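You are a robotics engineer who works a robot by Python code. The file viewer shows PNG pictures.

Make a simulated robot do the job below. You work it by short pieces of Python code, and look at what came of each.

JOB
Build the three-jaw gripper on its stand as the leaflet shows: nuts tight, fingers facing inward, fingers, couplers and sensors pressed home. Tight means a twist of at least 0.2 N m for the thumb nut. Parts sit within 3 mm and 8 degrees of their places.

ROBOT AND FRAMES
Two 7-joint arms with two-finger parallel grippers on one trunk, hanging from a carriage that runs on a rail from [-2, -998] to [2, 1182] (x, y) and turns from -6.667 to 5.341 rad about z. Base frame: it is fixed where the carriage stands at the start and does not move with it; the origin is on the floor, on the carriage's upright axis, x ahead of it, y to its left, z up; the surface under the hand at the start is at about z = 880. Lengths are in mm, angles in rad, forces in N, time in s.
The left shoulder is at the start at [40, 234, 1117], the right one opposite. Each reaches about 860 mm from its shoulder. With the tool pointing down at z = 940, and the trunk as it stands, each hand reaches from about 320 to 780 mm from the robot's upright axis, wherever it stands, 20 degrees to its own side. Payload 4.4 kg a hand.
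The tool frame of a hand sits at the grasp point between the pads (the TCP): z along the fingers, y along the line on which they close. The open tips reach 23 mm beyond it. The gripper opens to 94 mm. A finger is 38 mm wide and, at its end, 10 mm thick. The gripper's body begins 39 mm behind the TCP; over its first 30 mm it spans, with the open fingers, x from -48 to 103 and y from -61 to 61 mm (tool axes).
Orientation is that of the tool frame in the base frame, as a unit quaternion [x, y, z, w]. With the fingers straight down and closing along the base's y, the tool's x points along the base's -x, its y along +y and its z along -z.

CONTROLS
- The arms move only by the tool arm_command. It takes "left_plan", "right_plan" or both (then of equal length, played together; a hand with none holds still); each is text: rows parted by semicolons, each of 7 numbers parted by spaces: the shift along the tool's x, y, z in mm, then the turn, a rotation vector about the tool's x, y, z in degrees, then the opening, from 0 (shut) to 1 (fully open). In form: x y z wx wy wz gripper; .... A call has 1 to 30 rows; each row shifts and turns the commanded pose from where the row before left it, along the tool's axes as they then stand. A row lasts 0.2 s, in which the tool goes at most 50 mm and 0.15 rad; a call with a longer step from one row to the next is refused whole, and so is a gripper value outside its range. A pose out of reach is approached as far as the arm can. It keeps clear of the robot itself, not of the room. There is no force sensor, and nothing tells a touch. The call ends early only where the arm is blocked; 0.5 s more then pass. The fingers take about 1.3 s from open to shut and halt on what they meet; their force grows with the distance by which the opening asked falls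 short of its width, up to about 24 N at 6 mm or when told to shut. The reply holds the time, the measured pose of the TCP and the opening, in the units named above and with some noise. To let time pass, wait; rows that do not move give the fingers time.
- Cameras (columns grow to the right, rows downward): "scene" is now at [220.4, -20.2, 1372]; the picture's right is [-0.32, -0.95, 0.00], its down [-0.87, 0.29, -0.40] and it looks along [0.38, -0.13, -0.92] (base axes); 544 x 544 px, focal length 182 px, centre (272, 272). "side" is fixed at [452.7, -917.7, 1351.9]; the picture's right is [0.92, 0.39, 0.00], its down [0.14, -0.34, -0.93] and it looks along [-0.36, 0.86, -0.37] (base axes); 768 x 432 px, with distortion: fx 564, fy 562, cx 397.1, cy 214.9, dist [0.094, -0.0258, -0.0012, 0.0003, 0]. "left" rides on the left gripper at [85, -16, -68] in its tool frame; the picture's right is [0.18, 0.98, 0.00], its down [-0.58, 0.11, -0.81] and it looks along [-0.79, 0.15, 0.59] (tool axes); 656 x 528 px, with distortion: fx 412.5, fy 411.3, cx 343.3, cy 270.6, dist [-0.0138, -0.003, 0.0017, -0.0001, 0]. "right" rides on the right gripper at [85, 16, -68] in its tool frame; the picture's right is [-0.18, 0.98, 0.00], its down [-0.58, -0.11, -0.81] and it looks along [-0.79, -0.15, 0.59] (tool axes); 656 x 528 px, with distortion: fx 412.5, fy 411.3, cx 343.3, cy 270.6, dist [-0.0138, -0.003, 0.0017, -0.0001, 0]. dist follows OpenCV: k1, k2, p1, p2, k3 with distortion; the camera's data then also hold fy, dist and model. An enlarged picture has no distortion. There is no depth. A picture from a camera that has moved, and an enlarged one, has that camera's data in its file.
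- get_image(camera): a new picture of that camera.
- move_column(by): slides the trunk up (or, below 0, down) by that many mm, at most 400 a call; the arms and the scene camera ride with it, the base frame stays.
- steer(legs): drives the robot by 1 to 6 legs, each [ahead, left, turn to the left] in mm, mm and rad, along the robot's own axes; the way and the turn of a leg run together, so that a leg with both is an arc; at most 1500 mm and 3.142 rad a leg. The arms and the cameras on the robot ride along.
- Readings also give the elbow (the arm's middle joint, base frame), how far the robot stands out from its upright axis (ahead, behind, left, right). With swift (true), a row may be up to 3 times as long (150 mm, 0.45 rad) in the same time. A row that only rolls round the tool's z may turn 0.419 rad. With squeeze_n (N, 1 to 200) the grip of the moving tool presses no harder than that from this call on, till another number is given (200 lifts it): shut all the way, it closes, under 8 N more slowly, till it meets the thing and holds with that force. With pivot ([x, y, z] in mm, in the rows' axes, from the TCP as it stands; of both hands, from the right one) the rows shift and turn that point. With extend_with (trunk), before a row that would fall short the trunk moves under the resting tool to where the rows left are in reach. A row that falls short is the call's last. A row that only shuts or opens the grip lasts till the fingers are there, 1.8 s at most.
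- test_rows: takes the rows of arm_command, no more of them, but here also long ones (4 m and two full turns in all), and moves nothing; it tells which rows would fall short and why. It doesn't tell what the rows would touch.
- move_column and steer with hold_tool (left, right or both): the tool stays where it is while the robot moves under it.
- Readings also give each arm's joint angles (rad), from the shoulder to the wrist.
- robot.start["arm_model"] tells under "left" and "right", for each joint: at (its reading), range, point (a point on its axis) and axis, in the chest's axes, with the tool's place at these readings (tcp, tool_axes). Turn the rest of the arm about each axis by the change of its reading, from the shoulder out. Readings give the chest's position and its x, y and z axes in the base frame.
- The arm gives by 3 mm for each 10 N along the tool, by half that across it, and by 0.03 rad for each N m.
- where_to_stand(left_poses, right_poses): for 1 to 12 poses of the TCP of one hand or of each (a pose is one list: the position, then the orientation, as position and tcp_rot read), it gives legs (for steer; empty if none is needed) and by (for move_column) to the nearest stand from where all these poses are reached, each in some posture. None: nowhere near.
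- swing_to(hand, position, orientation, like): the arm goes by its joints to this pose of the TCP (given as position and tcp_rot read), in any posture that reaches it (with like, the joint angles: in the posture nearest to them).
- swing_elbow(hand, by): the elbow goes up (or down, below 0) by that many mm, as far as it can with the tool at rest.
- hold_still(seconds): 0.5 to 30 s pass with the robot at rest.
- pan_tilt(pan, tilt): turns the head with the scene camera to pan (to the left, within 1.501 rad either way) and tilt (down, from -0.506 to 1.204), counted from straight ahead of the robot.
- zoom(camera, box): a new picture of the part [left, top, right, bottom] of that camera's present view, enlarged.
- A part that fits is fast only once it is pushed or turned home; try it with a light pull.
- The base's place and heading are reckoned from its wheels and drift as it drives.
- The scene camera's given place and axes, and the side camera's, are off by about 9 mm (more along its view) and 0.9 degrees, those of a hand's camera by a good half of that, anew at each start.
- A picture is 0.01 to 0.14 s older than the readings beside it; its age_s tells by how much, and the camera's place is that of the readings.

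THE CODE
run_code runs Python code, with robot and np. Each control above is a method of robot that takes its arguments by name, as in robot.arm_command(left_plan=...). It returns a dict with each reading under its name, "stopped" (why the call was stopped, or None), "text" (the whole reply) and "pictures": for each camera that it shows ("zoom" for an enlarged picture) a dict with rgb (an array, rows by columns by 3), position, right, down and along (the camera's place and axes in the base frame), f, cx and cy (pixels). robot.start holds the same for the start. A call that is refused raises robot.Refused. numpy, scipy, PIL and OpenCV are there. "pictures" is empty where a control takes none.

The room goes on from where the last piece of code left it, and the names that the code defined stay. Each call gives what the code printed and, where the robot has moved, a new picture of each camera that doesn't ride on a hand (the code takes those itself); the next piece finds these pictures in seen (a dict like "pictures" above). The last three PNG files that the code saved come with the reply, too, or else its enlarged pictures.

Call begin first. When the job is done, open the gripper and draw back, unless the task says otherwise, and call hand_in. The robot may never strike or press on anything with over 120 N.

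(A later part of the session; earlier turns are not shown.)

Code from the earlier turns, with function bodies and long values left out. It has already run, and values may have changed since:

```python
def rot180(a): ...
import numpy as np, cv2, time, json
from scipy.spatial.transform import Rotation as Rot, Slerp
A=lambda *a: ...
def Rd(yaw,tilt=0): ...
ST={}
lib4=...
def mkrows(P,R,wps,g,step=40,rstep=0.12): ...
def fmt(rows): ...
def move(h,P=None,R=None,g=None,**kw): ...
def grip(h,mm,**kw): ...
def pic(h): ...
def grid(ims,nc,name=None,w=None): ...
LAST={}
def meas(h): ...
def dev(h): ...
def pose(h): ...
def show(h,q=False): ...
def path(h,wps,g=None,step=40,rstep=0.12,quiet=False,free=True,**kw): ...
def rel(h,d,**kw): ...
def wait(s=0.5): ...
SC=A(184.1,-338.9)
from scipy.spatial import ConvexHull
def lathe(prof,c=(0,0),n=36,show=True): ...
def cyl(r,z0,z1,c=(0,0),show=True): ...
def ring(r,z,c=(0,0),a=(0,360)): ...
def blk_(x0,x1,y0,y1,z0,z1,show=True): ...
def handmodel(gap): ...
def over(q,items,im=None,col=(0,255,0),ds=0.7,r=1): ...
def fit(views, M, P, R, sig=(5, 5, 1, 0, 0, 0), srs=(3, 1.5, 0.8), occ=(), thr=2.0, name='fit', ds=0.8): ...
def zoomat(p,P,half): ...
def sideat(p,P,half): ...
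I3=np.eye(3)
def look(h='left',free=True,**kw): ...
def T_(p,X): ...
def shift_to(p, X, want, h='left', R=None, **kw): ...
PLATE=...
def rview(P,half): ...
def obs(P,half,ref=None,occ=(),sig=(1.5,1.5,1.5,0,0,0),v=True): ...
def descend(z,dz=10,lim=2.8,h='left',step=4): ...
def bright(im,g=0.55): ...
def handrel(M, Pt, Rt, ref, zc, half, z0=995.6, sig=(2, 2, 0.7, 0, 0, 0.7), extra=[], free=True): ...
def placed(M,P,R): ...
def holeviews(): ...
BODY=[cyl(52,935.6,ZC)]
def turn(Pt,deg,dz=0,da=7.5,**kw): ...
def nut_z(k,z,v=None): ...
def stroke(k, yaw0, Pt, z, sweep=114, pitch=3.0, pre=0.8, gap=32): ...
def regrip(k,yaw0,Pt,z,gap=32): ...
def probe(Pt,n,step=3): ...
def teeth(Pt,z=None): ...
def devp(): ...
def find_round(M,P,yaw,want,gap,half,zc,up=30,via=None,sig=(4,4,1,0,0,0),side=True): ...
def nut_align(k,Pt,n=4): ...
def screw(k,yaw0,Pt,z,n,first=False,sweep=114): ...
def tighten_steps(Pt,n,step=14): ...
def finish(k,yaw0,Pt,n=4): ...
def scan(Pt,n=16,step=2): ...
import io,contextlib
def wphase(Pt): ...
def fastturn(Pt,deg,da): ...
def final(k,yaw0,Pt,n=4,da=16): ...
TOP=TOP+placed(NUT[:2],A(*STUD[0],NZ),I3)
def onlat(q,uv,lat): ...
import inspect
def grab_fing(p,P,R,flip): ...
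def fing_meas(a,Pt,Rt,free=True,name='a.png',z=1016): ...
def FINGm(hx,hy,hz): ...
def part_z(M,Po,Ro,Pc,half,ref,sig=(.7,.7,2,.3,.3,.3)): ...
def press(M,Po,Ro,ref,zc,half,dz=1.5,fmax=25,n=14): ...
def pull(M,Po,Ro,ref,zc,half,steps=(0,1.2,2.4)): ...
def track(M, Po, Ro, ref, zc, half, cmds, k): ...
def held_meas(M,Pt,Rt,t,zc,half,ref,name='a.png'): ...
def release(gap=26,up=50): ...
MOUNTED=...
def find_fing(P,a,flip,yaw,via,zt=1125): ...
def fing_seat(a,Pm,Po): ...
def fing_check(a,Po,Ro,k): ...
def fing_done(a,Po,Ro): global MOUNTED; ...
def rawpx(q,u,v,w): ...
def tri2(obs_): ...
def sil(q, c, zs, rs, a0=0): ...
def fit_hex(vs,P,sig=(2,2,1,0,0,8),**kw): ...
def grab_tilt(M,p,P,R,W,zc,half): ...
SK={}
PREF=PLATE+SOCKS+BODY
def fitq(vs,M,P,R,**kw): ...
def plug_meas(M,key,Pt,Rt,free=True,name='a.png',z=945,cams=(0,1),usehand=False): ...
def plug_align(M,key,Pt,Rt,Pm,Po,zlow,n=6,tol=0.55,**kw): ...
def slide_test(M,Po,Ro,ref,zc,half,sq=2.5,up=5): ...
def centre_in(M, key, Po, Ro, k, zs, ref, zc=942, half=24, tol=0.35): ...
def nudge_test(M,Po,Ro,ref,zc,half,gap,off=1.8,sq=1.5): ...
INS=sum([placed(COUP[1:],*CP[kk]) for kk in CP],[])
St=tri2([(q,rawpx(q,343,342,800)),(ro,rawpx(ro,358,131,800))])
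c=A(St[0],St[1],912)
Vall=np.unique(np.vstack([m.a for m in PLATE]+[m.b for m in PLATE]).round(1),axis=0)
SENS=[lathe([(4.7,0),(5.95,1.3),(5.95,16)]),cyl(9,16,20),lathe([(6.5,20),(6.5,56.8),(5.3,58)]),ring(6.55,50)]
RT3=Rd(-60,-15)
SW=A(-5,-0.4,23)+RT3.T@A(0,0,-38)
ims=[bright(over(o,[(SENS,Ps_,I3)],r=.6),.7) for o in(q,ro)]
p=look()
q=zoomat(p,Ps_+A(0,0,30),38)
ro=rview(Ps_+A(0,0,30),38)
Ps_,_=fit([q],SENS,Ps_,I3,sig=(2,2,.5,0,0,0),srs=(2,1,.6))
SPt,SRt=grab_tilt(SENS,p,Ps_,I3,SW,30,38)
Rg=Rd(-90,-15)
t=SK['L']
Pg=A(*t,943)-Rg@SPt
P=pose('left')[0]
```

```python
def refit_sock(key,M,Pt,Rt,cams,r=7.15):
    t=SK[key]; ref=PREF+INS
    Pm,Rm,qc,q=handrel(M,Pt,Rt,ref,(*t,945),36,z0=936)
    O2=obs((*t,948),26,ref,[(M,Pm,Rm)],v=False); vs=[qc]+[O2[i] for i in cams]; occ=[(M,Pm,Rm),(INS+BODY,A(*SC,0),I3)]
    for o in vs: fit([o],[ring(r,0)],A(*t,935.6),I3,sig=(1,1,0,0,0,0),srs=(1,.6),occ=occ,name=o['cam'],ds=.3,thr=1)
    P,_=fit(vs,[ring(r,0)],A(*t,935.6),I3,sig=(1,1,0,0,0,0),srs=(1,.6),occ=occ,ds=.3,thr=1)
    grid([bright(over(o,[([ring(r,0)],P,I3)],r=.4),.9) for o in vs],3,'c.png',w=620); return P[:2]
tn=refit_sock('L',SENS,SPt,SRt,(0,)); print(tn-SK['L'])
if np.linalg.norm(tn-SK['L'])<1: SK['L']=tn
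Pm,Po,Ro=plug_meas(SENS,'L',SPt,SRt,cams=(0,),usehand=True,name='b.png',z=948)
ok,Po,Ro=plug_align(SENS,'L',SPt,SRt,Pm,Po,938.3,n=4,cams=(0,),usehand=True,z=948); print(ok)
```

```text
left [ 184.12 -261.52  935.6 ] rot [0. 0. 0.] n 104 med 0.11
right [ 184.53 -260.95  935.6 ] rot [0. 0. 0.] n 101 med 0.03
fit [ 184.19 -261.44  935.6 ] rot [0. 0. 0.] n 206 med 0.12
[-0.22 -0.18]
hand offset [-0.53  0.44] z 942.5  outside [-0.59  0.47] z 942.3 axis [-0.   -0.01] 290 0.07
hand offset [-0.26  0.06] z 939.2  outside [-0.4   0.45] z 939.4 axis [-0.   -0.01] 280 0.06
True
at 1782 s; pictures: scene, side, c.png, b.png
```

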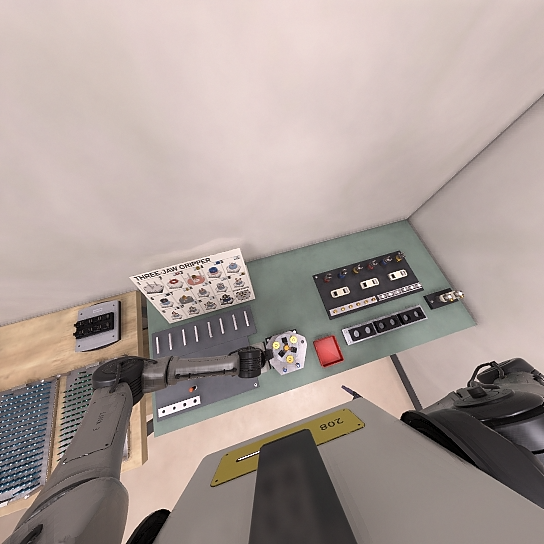

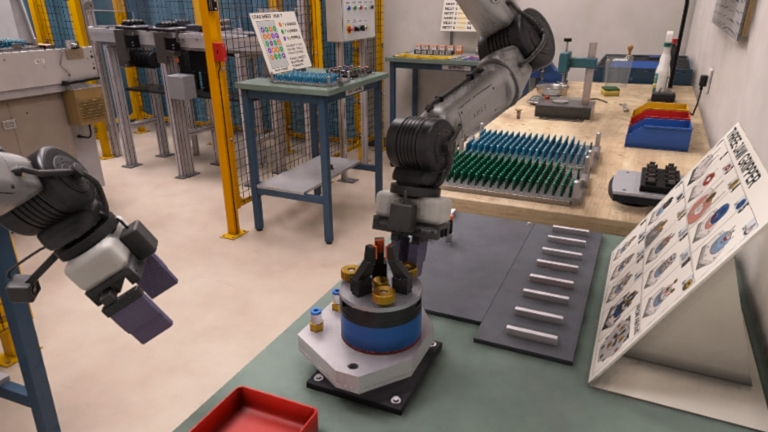

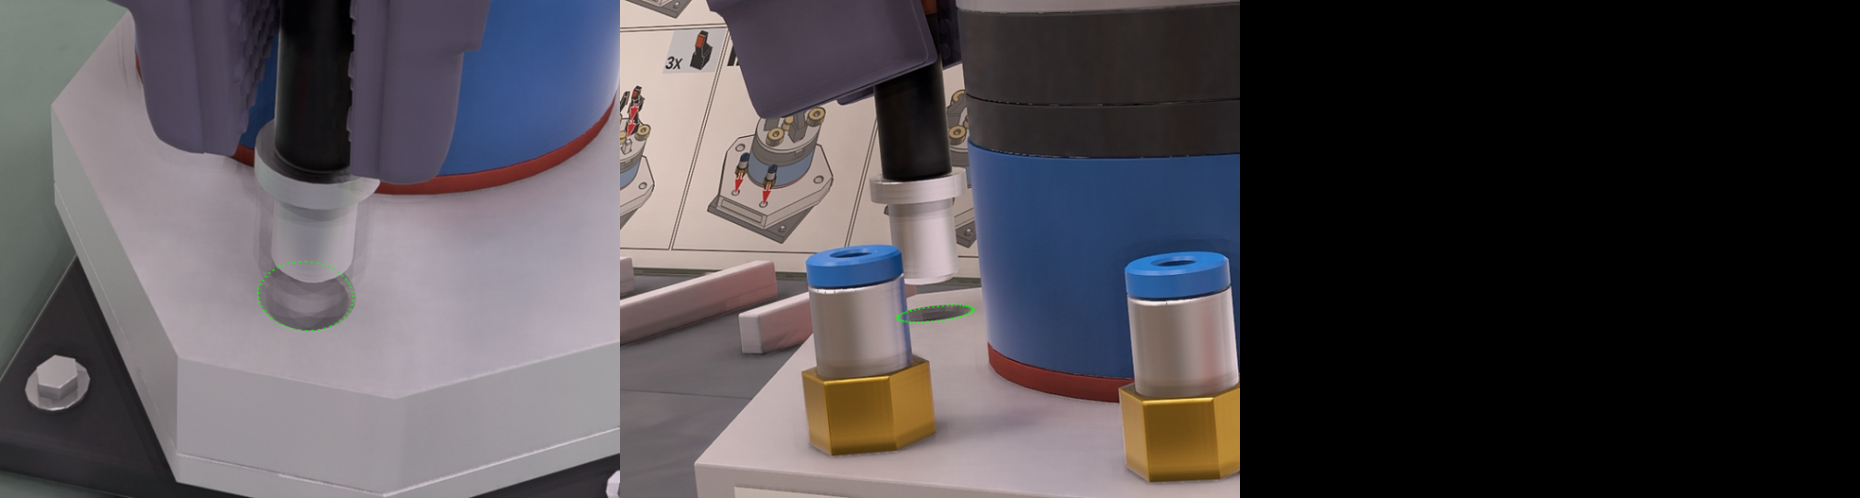

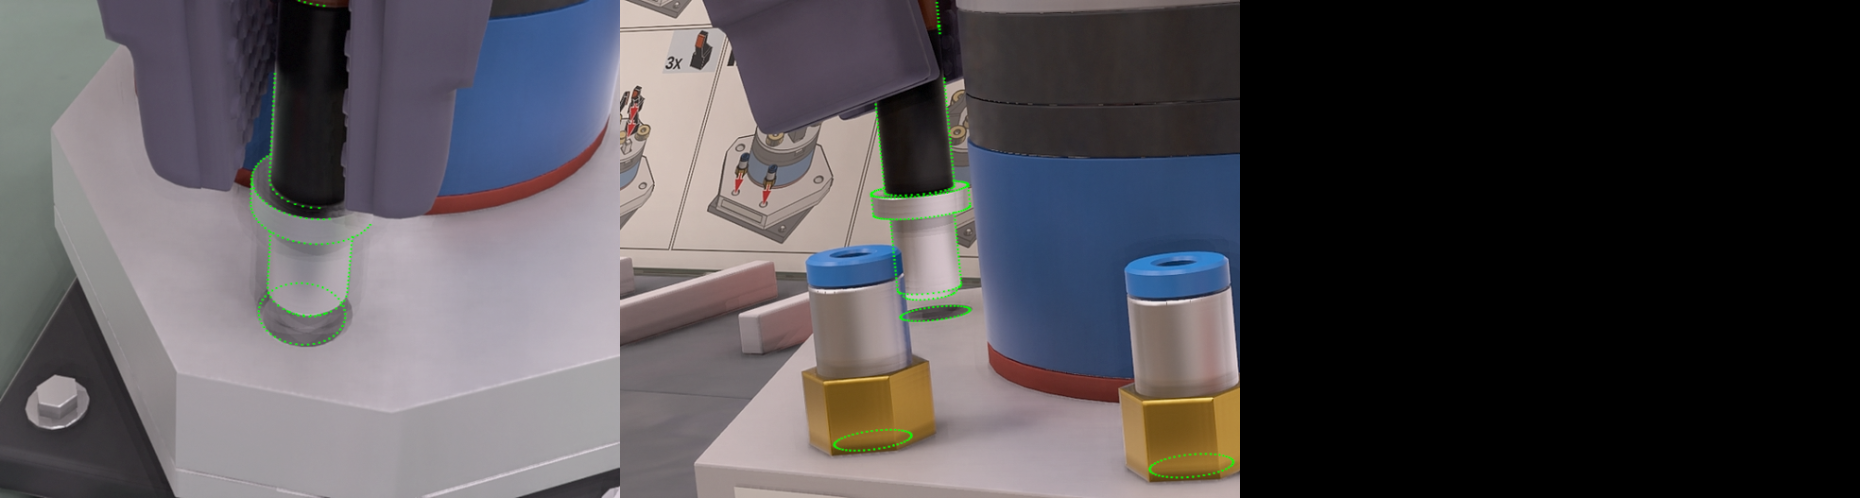

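```python
def track2(M,key,Pt,Rt,cmds,k,steer=False,**kw):
    for c in cmds:
        P=pose('left')[0].copy(); P[2]=c; move('left',P,step=2,free=False,quiet=True)
        with contextlib.redirect_stdout(io.StringIO()): Pm,Po,Ro=plug_meas(M,key,Pt,Rt,free=False,**kw)
        d=dev('left'); e=Po[:2]-SK[key]
        print('cmd %.1f off'%c,e,'z %.2f'%Po[2],'axis',(1000*Ro[:2,2]).round(0),'give %.1f'%(Po[2]+k-c),d.round(1))
        if steer:
            if d[2]>3: print('blocked'); break
            if np.linalg.norm(e)>0.35: rel('left',(*(-0.45*e/np.linalg.norm(e)),0),free=False,quiet=True)
    return Po,Ro
kw=dict(cams=(0,),usehand=True,z=948)
k=0.5*(pose('left')[0][2]+meas('left')[0][2])-Po[2]; print('k',k)
rel('left',(0.3,-0.3,0),quiet=True)
ok=descend(931+k,dz=2,step=2,lim=2.5)
if ok: Po,Ro=track2(SENS,'L',SPt,SRt,[z+k for z in(929,927,925,923.5,922)],k,steer=True,**kw)
```

```text
k 59.43397896128033
down at 990.4 [-0.3  1.5 -0.8 -0.3  3.5  1. ]
cmd 988.4 off [ 0.13 -0.18] z 927.39 axis [-3. -6.] give -1.6 [-0.1  0.  -1.9 -0.9  0.4  1.4]
cmd 986.4 off [ 0.18 -0.25] z 926.33 axis [-4. -6.] give -0.7 [-0.4 -0.2 -0.5 -1.3  0.4  0.4]
cmd 984.4 off [ 0.03 -0.01] z 924.05 axis [-1. -9.] give -0.9 [-0.9 -0.1 -0.6 -0.2  0.6  1. ]
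cmd 982.9 off [ 0.02 -0.36] z 922.65 axis [-3. -5.] give -0.9 [ 0.2 -0.6 -0.5 -1.4  0.2  1.2]
cmd 981.4 off [-0.22 -0.02] z 921.54 axis [ -1. -10.] give -0.5 [-0.2 -0.8 -0.2  0.6  1.   1.7]
at 1790 s; pictures: scene, side, a.png
```

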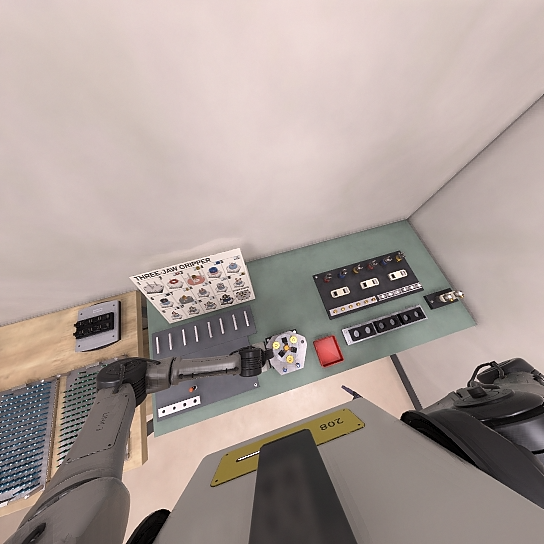

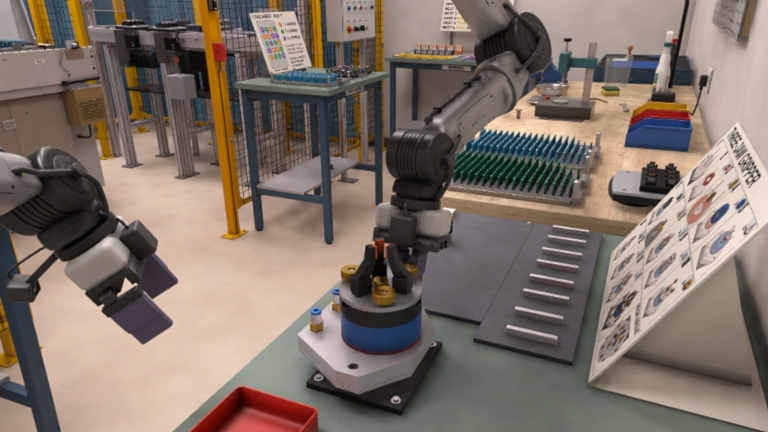

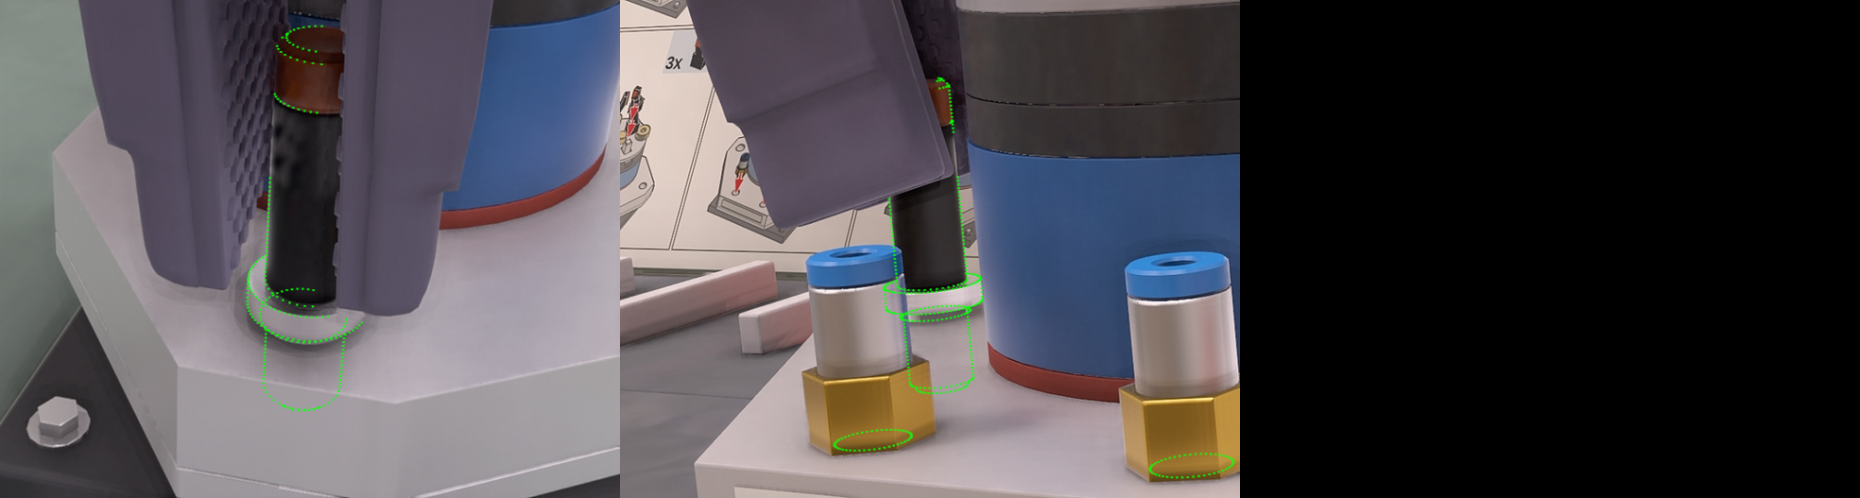

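```python
k=59.9
Po,Ro=track2(SENS,'L',SPt,SRt,[980.4,979.4,978.4,977.4,976.4,975.6,978.6],k,**kw)
```

```text
cmd 980.4 off [-0.28  0.28] z 920.06 axis [-3. -7.] give -0.4 [-0.5 -0.3 -0.6 -0.9 -0.3  1.5]
cmd 979.4 off [-0.29  0.29] z 920.01 axis [-2. -6.] give 0.5 [-0.5 -0.3  0.4 -1.1 -0.2  1.4]
cmd 978.4 off [-0.27  0.31] z 920.00 axis [-2. -6.] give 1.5 [-0.5 -0.4  1.4 -1.2  0.1  1.2]
cmd 977.4 off [-0.28  0.27] z 919.96 axis [-1. -4.] give 2.5 [-0.5 -0.3  2.4 -2.6  0.2  0.8]
cmd 976.4 off [-0.26  0.21] z 920.07 axis [-2. -4.] give 3.6 [-0.5 -0.3  3.5 -2.4  0.6 -0.4]
cmd 975.6 off [-0.28  0.3 ] z 920.05 axis [-2. -6.] give 4.4 [-0.5 -0.3  4.2 -2.5  0.6 -0.4]
cmd 978.6 off [-0.34  0.24] z 920.00 axis [-2. -5.] give 1.3 [-1.3  0.7  1.6 -2.2  0.9 -0.6]
at 1797 s; pictures: scene, side, a.png
```

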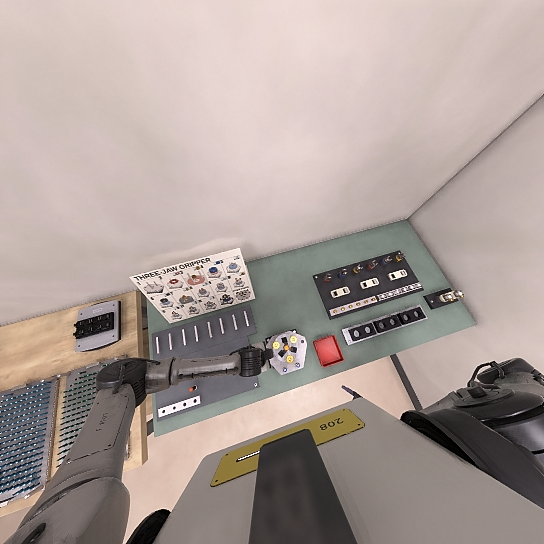

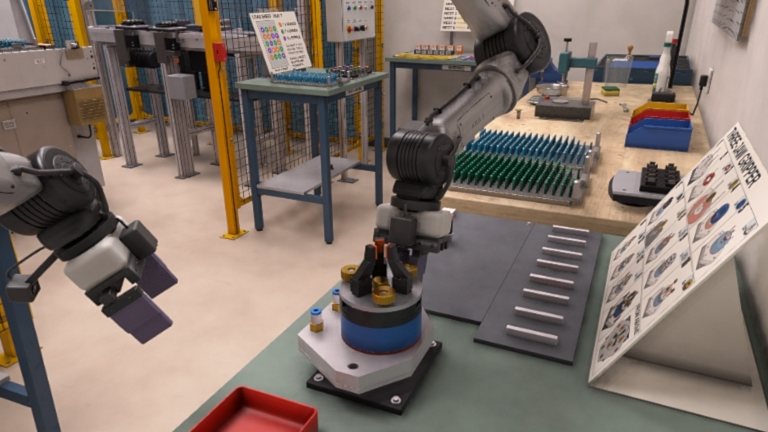

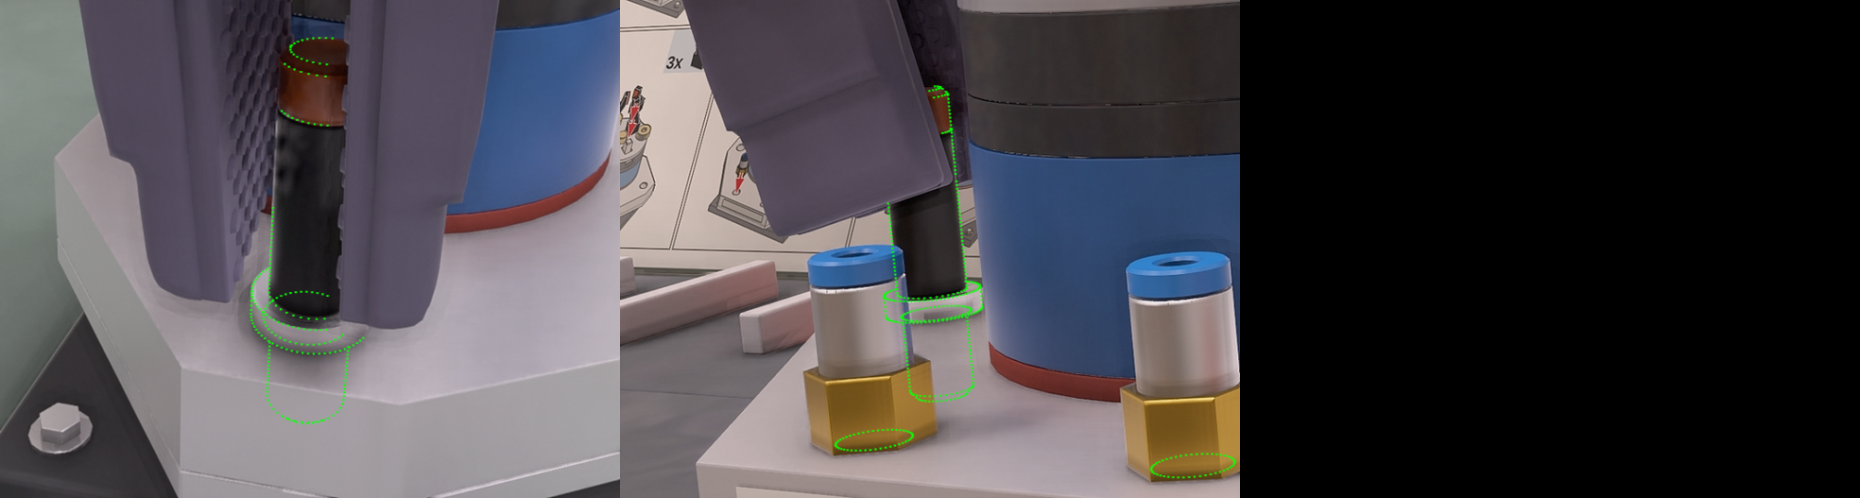

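```python
def nudge_test(M,Po,Ro,ref,zc,half,gap,off=1.8,sq=1.5,hz=20):
    grip('left',gap,squeeze_n=200); wait(0.6); P0,R0_=pose('left'); P0=P0+A(0,0,1.5); out=[]
    for s in(0,1,-1,0):
        move('left',P0+s*off*R0_[:,1],step=2,free=False,quiet=True)
        if s: grip('left',0,squeeze_n=sq); wait(1.5)
        else: wait(0.5)
        LAST['left']=(ST['time'],pic('left'))
        P,R,O2=part_z(M,Po,Ro,(*Po[:2],zc),half,ref,sig=(1,1,.5,2,2,1)); out.append(P+R@A(0,0,hz))
        print('side',s,'gap',ST['left_finger_gap'],'point up',out[-1],'axis',(R[:2,2]*1000).round(0),dev('left').round(1))
        if s: ims=[bright(over(o,[(M,P,R)],r=.5),.7) for o in O2]; grip('left',gap); wait(0.8)
    grid(ims,2,'a.png',w=800)
    print('rock %.2f'%((out[1]-out[2])@R0_[:,1])); return abs((out[1]-out[2])@R0_[:,1])
rk=nudge_test(SENS[1:],Po,Ro,PREF+INS,955,30,23,off=1.1,hz=40)
```

```text
gap 23.2
side 0 gap 23.2 point up [ 183.81 -261.45  959.93] axis [-1. -8.] [ 0.6  0.3 -0.5  4.4 -2.8  0.7]
gap 12.9
side 1 gap 12.9 point up [ 183.83 -261.42  959.96] axis [-1. -6.] [-0.4 -0.2 -1.4  3.8  5.1  2.5]
gap 23.1
gap 12.9
side -1 gap 12.9 point up [ 183.79 -261.42  959.94] axis [-1. -7.] [ 0.8  0.1 -0.8  0.8 -5.1  3.1]
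gap 22.7
side 0 gap 22.7 point up [ 183.8  -261.44  959.93] axis [-1. -8.] [ 1.   0.  -1.3  0.1 -4.5  4. ]
rock 0.04
at 1812 s; pictures: scene, side, a.png
```

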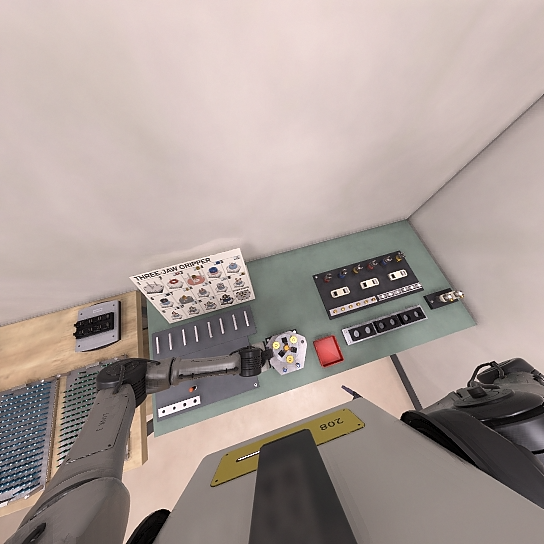

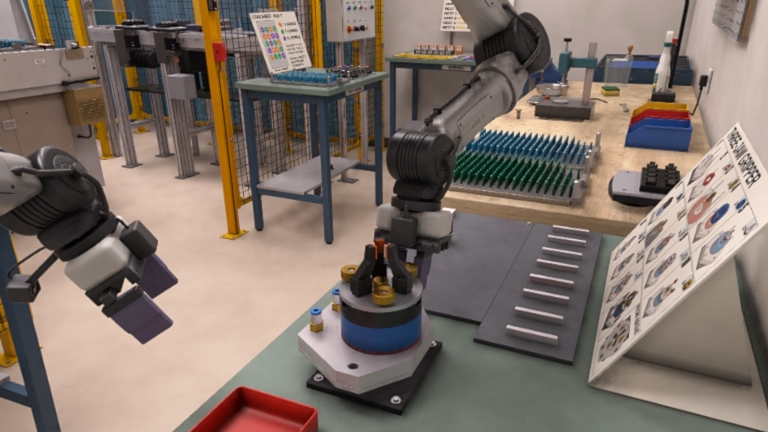

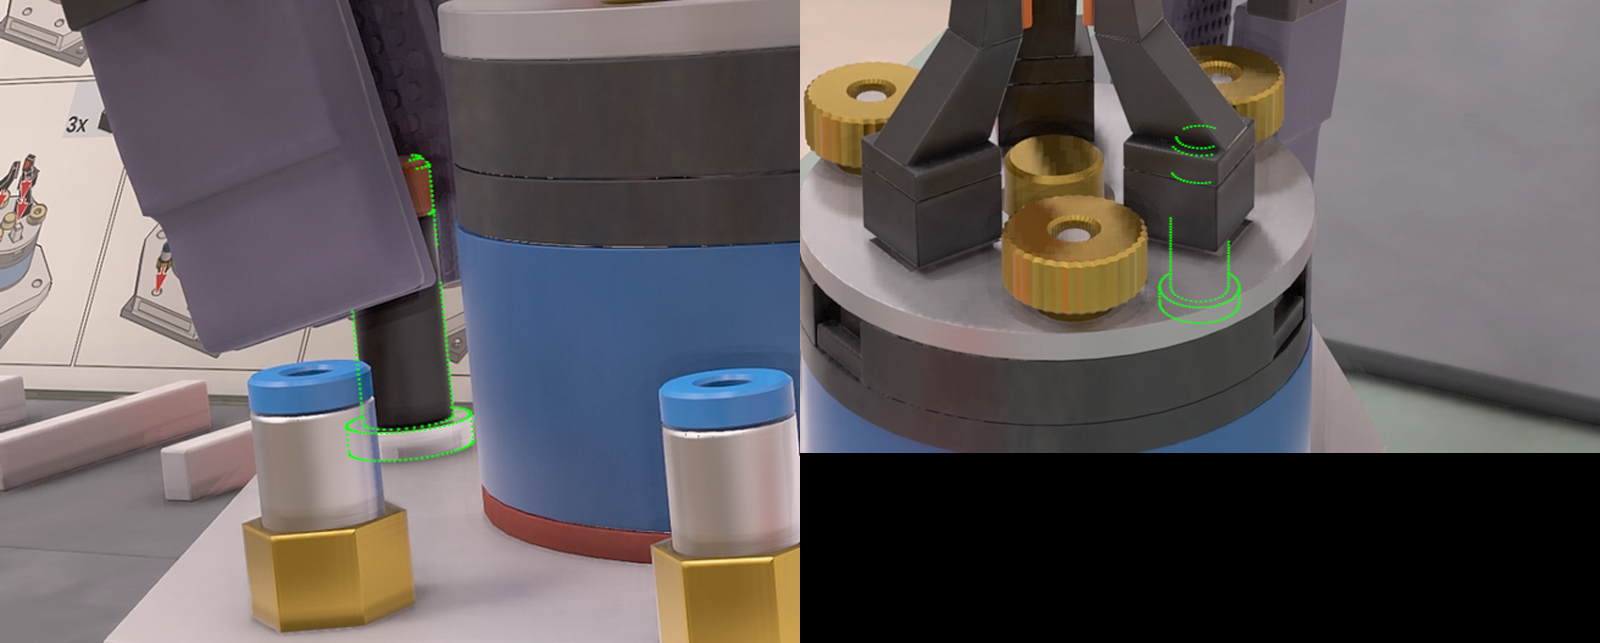

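```python
SP={'L':(Po,Ro)}; INS=INS+placed(SENS[1:],Po,Ro)
grip('left',26,squeeze_n=200); wait(0.6); assert ST['left_finger_gap']>22
P=pose('left')[0]
path('left',[(P+A(0,4,35),None,8),(P+A(0,50,60),None,20)],free=False,quiet=True)
path('left',[((150,-30,1040),Rd(-35,-15)),((125,69,1000),Rd(0,-15))],g=28/94,step=30)
p=look(); c=A(136,69,918); q=zoomat(p,c,50); so=sideat(p,c,40)
grid([over(o,[(SENS,(136,69,888),I3)],r=.5) for o in(q,so)],2,'a.png',w=800)
```

```text
gap 25.7
l [ 125.   69. 1000.] yaw 0.0 dev [-0.9  0.3  2.1  1.5 -1.1  4.2] gap 27.8
at 1819 s; pictures: scene, side, a.png
```

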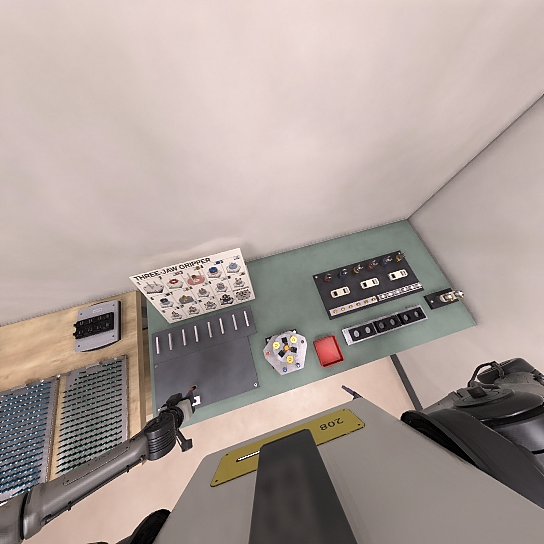

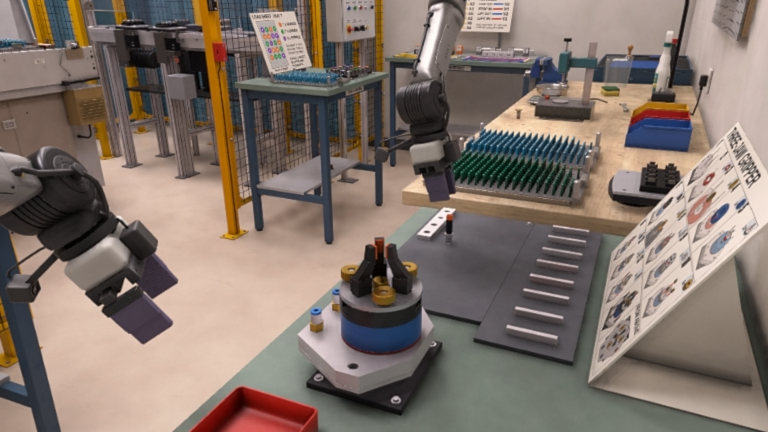

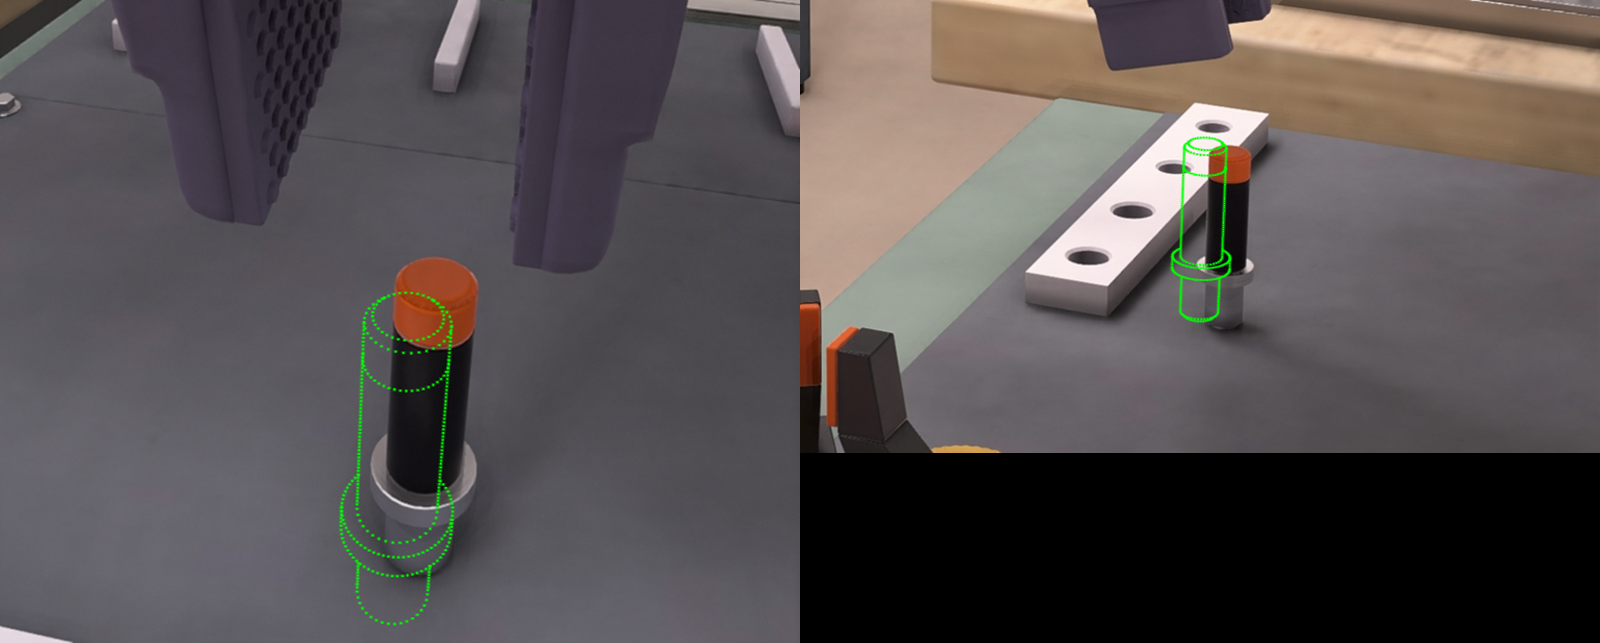

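```python
St=tri2([(q,rawpx(q,436,279,800)),(so,rawpx(so,430,151,800))]); print(St)
Ps_,_=fit([q,so],SENS,A(St[0],St[1],888),I3,sig=(2,2,1,0,0,0),srs=(2,1,.6))
RT3=Rd(0,-15)
shift_to(p,Ps_,SW+RT3.T@A(0,0,-30),R=RT3,step=10); p=look(); q=zoomat(p,Ps_+A(0,0,30),38); so=sideat(p,Ps_+A(0,0,30),38)
Ps_,_=fit([q],SENS,Ps_,I3,sig=(2,2,.5,0,0,0),srs=(2,1,.6)); print(RT3@(T_(p,Ps_)-SW))
grid([bright(over(o,[(SENS,Ps_,I3)],r=.6),.7) for o in(q,so)],2,'b.png',w=750)
assert np.linalg.norm((RT3@(T_(p,Ps_)-SW))[:2])<4
shift_to(p,Ps_,SW+RT3.T@A(0,0,-2),step=5); p=look(); q=zoomat(p,Ps_+A(0,0,30),38)
Ps_,_=fit([q],SENS,Ps_,I3,sig=(2,2,.5,0,0,0),srs=(2,1,.6)); print(RT3@(T_(p,Ps_)-SW))
SPt,SRt=grab_tilt(SENS,p,Ps_,I3,SW,30,38)
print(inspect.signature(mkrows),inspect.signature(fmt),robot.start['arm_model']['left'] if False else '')
print(lib4)
```

```text
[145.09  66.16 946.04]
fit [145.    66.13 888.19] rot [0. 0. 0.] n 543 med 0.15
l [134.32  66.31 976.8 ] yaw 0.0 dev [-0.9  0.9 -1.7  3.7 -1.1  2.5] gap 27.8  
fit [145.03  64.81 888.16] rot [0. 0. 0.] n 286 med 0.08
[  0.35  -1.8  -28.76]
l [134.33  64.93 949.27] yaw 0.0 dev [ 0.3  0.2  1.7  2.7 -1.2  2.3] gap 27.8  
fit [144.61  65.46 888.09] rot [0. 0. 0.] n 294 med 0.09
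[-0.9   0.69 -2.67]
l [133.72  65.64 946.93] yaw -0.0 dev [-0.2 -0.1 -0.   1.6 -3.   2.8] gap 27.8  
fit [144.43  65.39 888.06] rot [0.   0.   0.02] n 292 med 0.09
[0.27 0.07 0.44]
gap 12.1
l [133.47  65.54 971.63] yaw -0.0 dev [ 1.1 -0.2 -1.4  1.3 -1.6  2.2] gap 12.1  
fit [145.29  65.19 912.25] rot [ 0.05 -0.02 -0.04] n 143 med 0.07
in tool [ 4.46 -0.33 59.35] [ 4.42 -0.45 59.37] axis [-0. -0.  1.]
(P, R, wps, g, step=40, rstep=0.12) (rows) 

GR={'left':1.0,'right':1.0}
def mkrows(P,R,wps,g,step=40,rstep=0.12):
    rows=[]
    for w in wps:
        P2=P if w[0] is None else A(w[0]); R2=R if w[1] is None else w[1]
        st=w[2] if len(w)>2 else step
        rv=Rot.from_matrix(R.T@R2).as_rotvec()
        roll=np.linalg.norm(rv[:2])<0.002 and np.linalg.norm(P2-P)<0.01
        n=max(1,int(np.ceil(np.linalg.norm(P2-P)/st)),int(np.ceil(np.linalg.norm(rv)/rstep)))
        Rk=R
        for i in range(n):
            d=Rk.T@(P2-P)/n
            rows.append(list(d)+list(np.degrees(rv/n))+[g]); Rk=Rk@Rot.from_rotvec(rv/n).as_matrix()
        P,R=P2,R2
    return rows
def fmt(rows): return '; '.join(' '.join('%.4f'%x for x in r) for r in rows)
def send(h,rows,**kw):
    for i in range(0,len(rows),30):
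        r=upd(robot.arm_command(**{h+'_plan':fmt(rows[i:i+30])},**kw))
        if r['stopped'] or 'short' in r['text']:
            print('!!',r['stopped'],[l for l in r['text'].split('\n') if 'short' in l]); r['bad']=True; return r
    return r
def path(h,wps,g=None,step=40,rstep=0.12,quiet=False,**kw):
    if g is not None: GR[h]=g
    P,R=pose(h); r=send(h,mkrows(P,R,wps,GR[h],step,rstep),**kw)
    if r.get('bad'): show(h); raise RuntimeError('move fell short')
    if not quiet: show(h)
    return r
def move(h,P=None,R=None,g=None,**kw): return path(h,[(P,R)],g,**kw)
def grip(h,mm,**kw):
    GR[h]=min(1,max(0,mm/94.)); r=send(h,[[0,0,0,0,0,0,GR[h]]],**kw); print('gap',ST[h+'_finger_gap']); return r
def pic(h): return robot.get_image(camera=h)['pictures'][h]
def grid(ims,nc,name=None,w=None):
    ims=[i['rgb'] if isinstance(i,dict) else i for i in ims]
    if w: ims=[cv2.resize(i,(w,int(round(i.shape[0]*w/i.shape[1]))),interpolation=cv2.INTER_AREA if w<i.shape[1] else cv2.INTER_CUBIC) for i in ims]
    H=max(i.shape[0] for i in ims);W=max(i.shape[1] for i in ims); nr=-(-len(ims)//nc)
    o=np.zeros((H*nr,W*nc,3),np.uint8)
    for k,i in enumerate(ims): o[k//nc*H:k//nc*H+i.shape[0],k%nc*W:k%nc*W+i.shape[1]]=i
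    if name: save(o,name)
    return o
at 1827 s; pictures: scene, side, b.png, a.png
```

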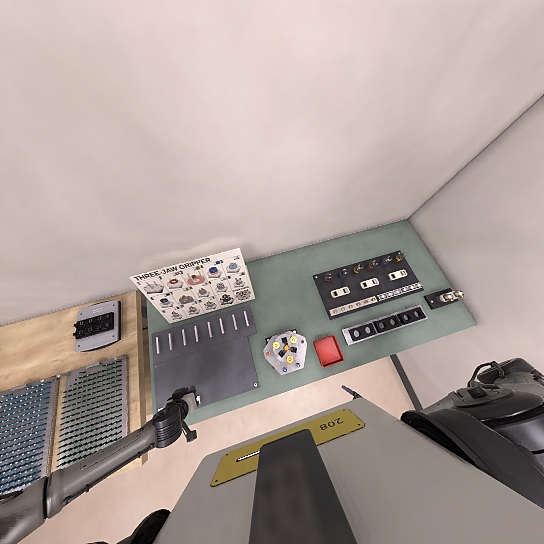

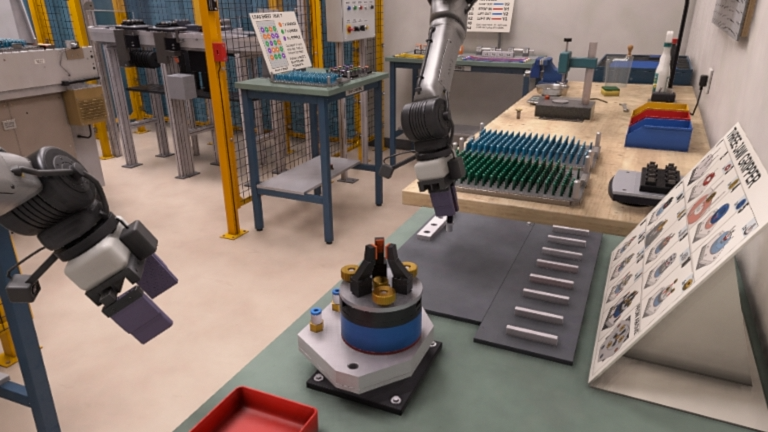

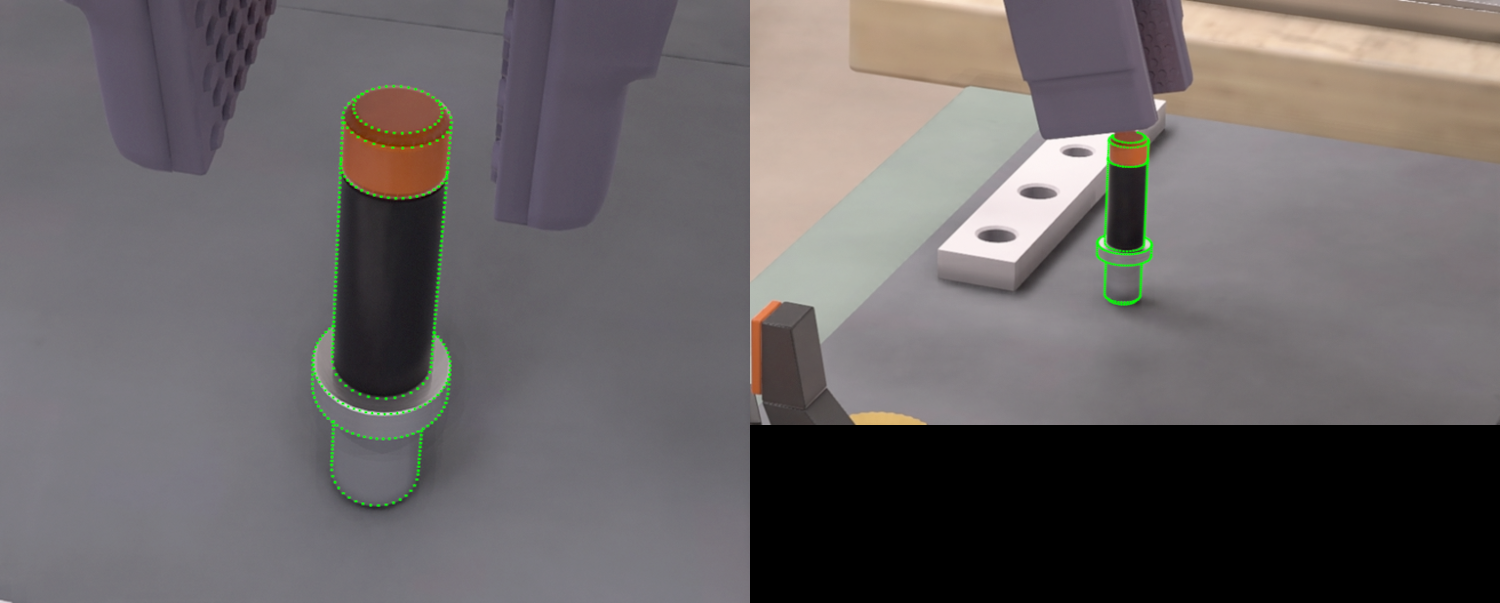

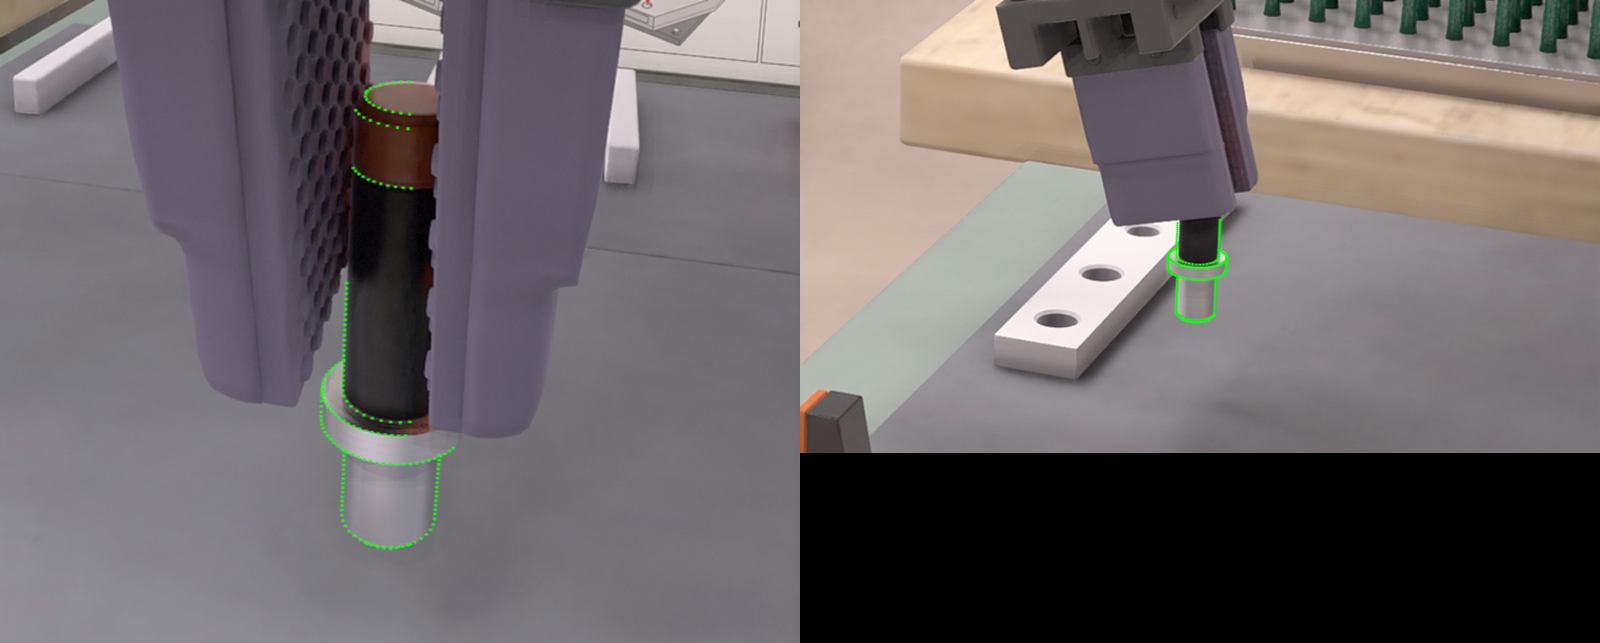

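```python
from scipy.spatial import cKDTree
def surf(M,ds=1.5):
    out=[]
    for m in M:
        if not hasattr(m,'eq'): continue
        pts=np.unique(np.vstack([m.a,m.b]),axis=0); h=ConvexHull(pts)
        for s in h.simplices:
            a,b,c=pts[s]; n=int(max(np.linalg.norm(b-a),np.linalg.norm(c-a))/ds)+1
            i,j=np.meshgrid(np.arange(n+1),np.arange(n+1)); k_=(i+j)<=n; out.append(a+np.outer(i[k_]/n,b-a)+np.outer(j[k_]/n,c-a))
    return np.vstack(out)
OB=cKDTree(surf(TOP+MOUNTED+INS,2)+A(*SC,0)); HS=surf(handmodel(26),2)
t=SK['R']
for yaw in(35,45,55,65,75,90):
    Rg=Rd(yaw,-15); Pg=A(*t,920)-Rg@SPt
    print(yaw,[round(OB.query(HS@Rg.T+Pg+A(0,0,dz))[0].min(),1) for dz in(0,20,40,60)])
for yaw in(55,65):
    Rg=Rd(yaw,-15); Pg=A(*t,920)-Rg@SPt
    wps=[((133,65,1060),None),((150,-200,1145),Rd(10,-15)),((Pg[0],Pg[1]-10,1145),Rg),((Pg[0],Pg[1]-10,1030),None),(Pg,None)]
    r=robot.test_rows(left_plan=fmt(mkrows(*pose('left'),wps,0,step=60,rstep=.2))); print(yaw,r['text'][:600])
grid([np.zeros((8,8,3),np.uint8)],1,'n.png')
```

```text
35 [np.float64(0.2), np.float64(0.2), np.float64(0.2), np.float64(15.2)]
45 [np.float64(1.2), np.float64(1.1), np.float64(1.2), np.float64(14.2)]
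55 [np.float64(3.2), np.float64(3.2), np.float64(3.3), np.float64(14.9)]
65 [np.float64(6.4), np.float64(6.4), np.float64(6.5), np.float64(17.6)]
75 [np.float64(10.1), np.float64(10.1), np.float64(10.2), np.float64(20.3)]
90 [np.float64(13.6), np.float64(13.6), np.float64(13.7), np.float64(16.3)]
55 every row is in reach
65 left hand would fall short: row 12 (row 12: joint 6, 7 at its end (1 is at the shoulder); short by 35.0 mm and 0.157 rad; the last pose is in reach with the trunk moved by -50.0 mm; with extend_with the robot looks for a place from which the rows are in reach)
at 1827 s; pictures: scene, side, n.png
```

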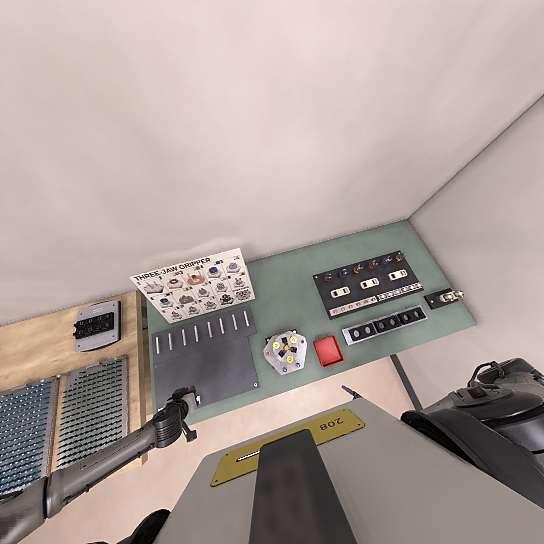

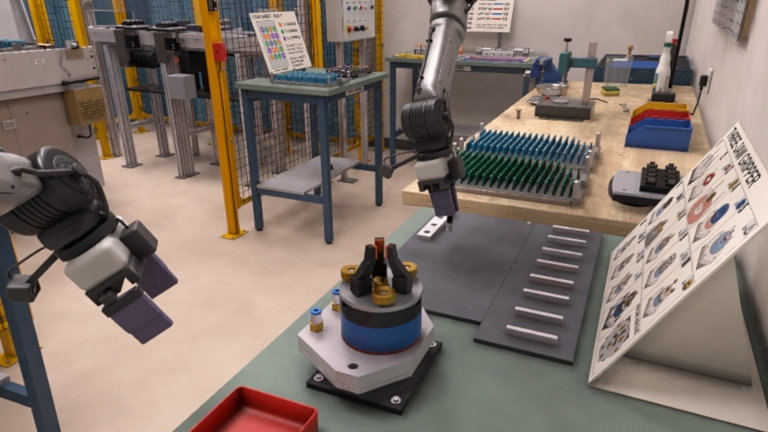

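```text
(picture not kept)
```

```python
def wpsR(yaw,zt=1060):
    Rg=Rd(yaw,-15); Pg=A(*t,920)-Rg@SPt
    return [((133,65,1040),None),((230,-40,zt),Rd(-90,-15)),((290,-200,zt),Rd(-180,-15)),((290,-440,zt),Rd(-235,-15)),((Pg[0],Pg[1]-20,1030),Rg)],Pg,Rg
for yaw in(-250,-260,-270,-280):
    w,Pg,Rg=wpsR(yaw)
    rows=mkrows(*pose('left'),w+[(Pg+A(0,0,30),None),(Pg-A(0,0,6),None)],0,step=80,rstep=.3)
    r=robot.test_rows(left_plan=fmt(rows)); print(yaw,len(rows),r['text'][:500],round(OB.query(HS@Rg.T+Pg)[0].min(),1))
w,Pg,Rg=wpsR(-270); P,R=pose('left'); mn=[]
HS2=np.vstack([surf(handmodel(13),4),surf([blk_(60,112,-42,10,-95,-42)],4),surf(SENS,3)@SRt.T+SPt])
for P2,R2 in w+[(Pg+A(0,0,30),None)]:
    P2=A(P2); R2=R if R2 is None else R2; sl=Slerp([0,1],Rot.from_matrix([R,R2]))
    mn.append(round(min(OB.query(HS2@sl(u).as_matrix().T+P+(P2-P)*u)[0].min() for u in np.linspace(0,1,12)),1)); P,R=P2,R2
print(mn); print([(j['range']) for j in robot.start['arm_model']['left']['joints']] if 'joints' in robot.start['arm_model']['left'] else robot.start['arm_model']['left'].keys())
grid([np.zeros((8,8,3),np.uint8)],1,'n.png')
```

```text
-250 21 every row is in reach 8.1
-260 21 every row is in reach 11.2
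-270 22 every row is in reach 13.6
-280 22 every row is in reach 11.3
[np.float64(275.3), np.float64(203.9), np.float64(97.4), np.float64(39.6), np.float64(33.7), np.float64(12.9)]
dict_keys(['at', 'range', 'point', 'axis', 'slides', 'tcp', 'tool_axes'])
at 1827 s; pictures: scene, side, n.png
```

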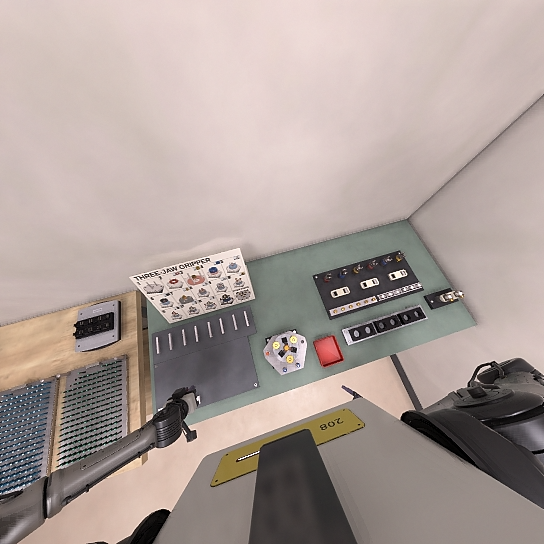

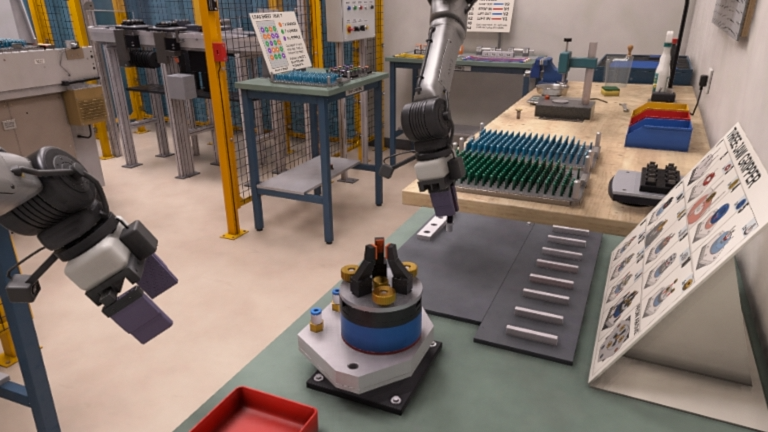

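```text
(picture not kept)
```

```python
w,Pg,Rg=wpsR(-268)
path('left',w[:3],step=35); show('left',True)
path('left',w[3:4],step=25); show('left',True)
path('left',w[4:],step=15); look(); show('left',True)
grid([rot180(look()['rgb'])],1,'a.png')
```

```text
l [ 290. -200. 1060.] yaw -180.0 dev [-1.   0.4  2.3 -0.3 -5.2 -2. ] gap 12.1  
l [ 290. -200. 1060.] yaw -180.0 dev [-1.   0.4  2.3 -0.3 -5.2 -2. ] gap 12.1 [ 1.2   0.39 -2.15  1.9   1.23 -1.03 -1.51] 
l [ 290. -440. 1060.] yaw 125.0 dev [-0.2 -0.2  1.1  3.6 -1.5  3.3] gap 12.1  
l [ 290. -440. 1060.] yaw 125.0 dev [-0.2 -0.2  1.1  3.6 -1.5  3.3] gap 12.1 [ 1.07 -0.3  -2.05  1.26  1.37 -1.35 -2.4 ] 
l [ 183.72 -447.64 1030.  ] yaw 92.0 dev [ 2.2  0.9  1.9 -0.8 -2.7  7.5] gap 12.1  
l [ 183.5  -446.9  1030.44] yaw 92.1 dev [-0.1  0.5  0.3 -1.  -0.1  4.3] gap 12.1 [ 0.84 -0.35 -2.07  1.35  1.03 -1.51 -2.72]
at 1839 s; pictures: scene, side, a.png
```

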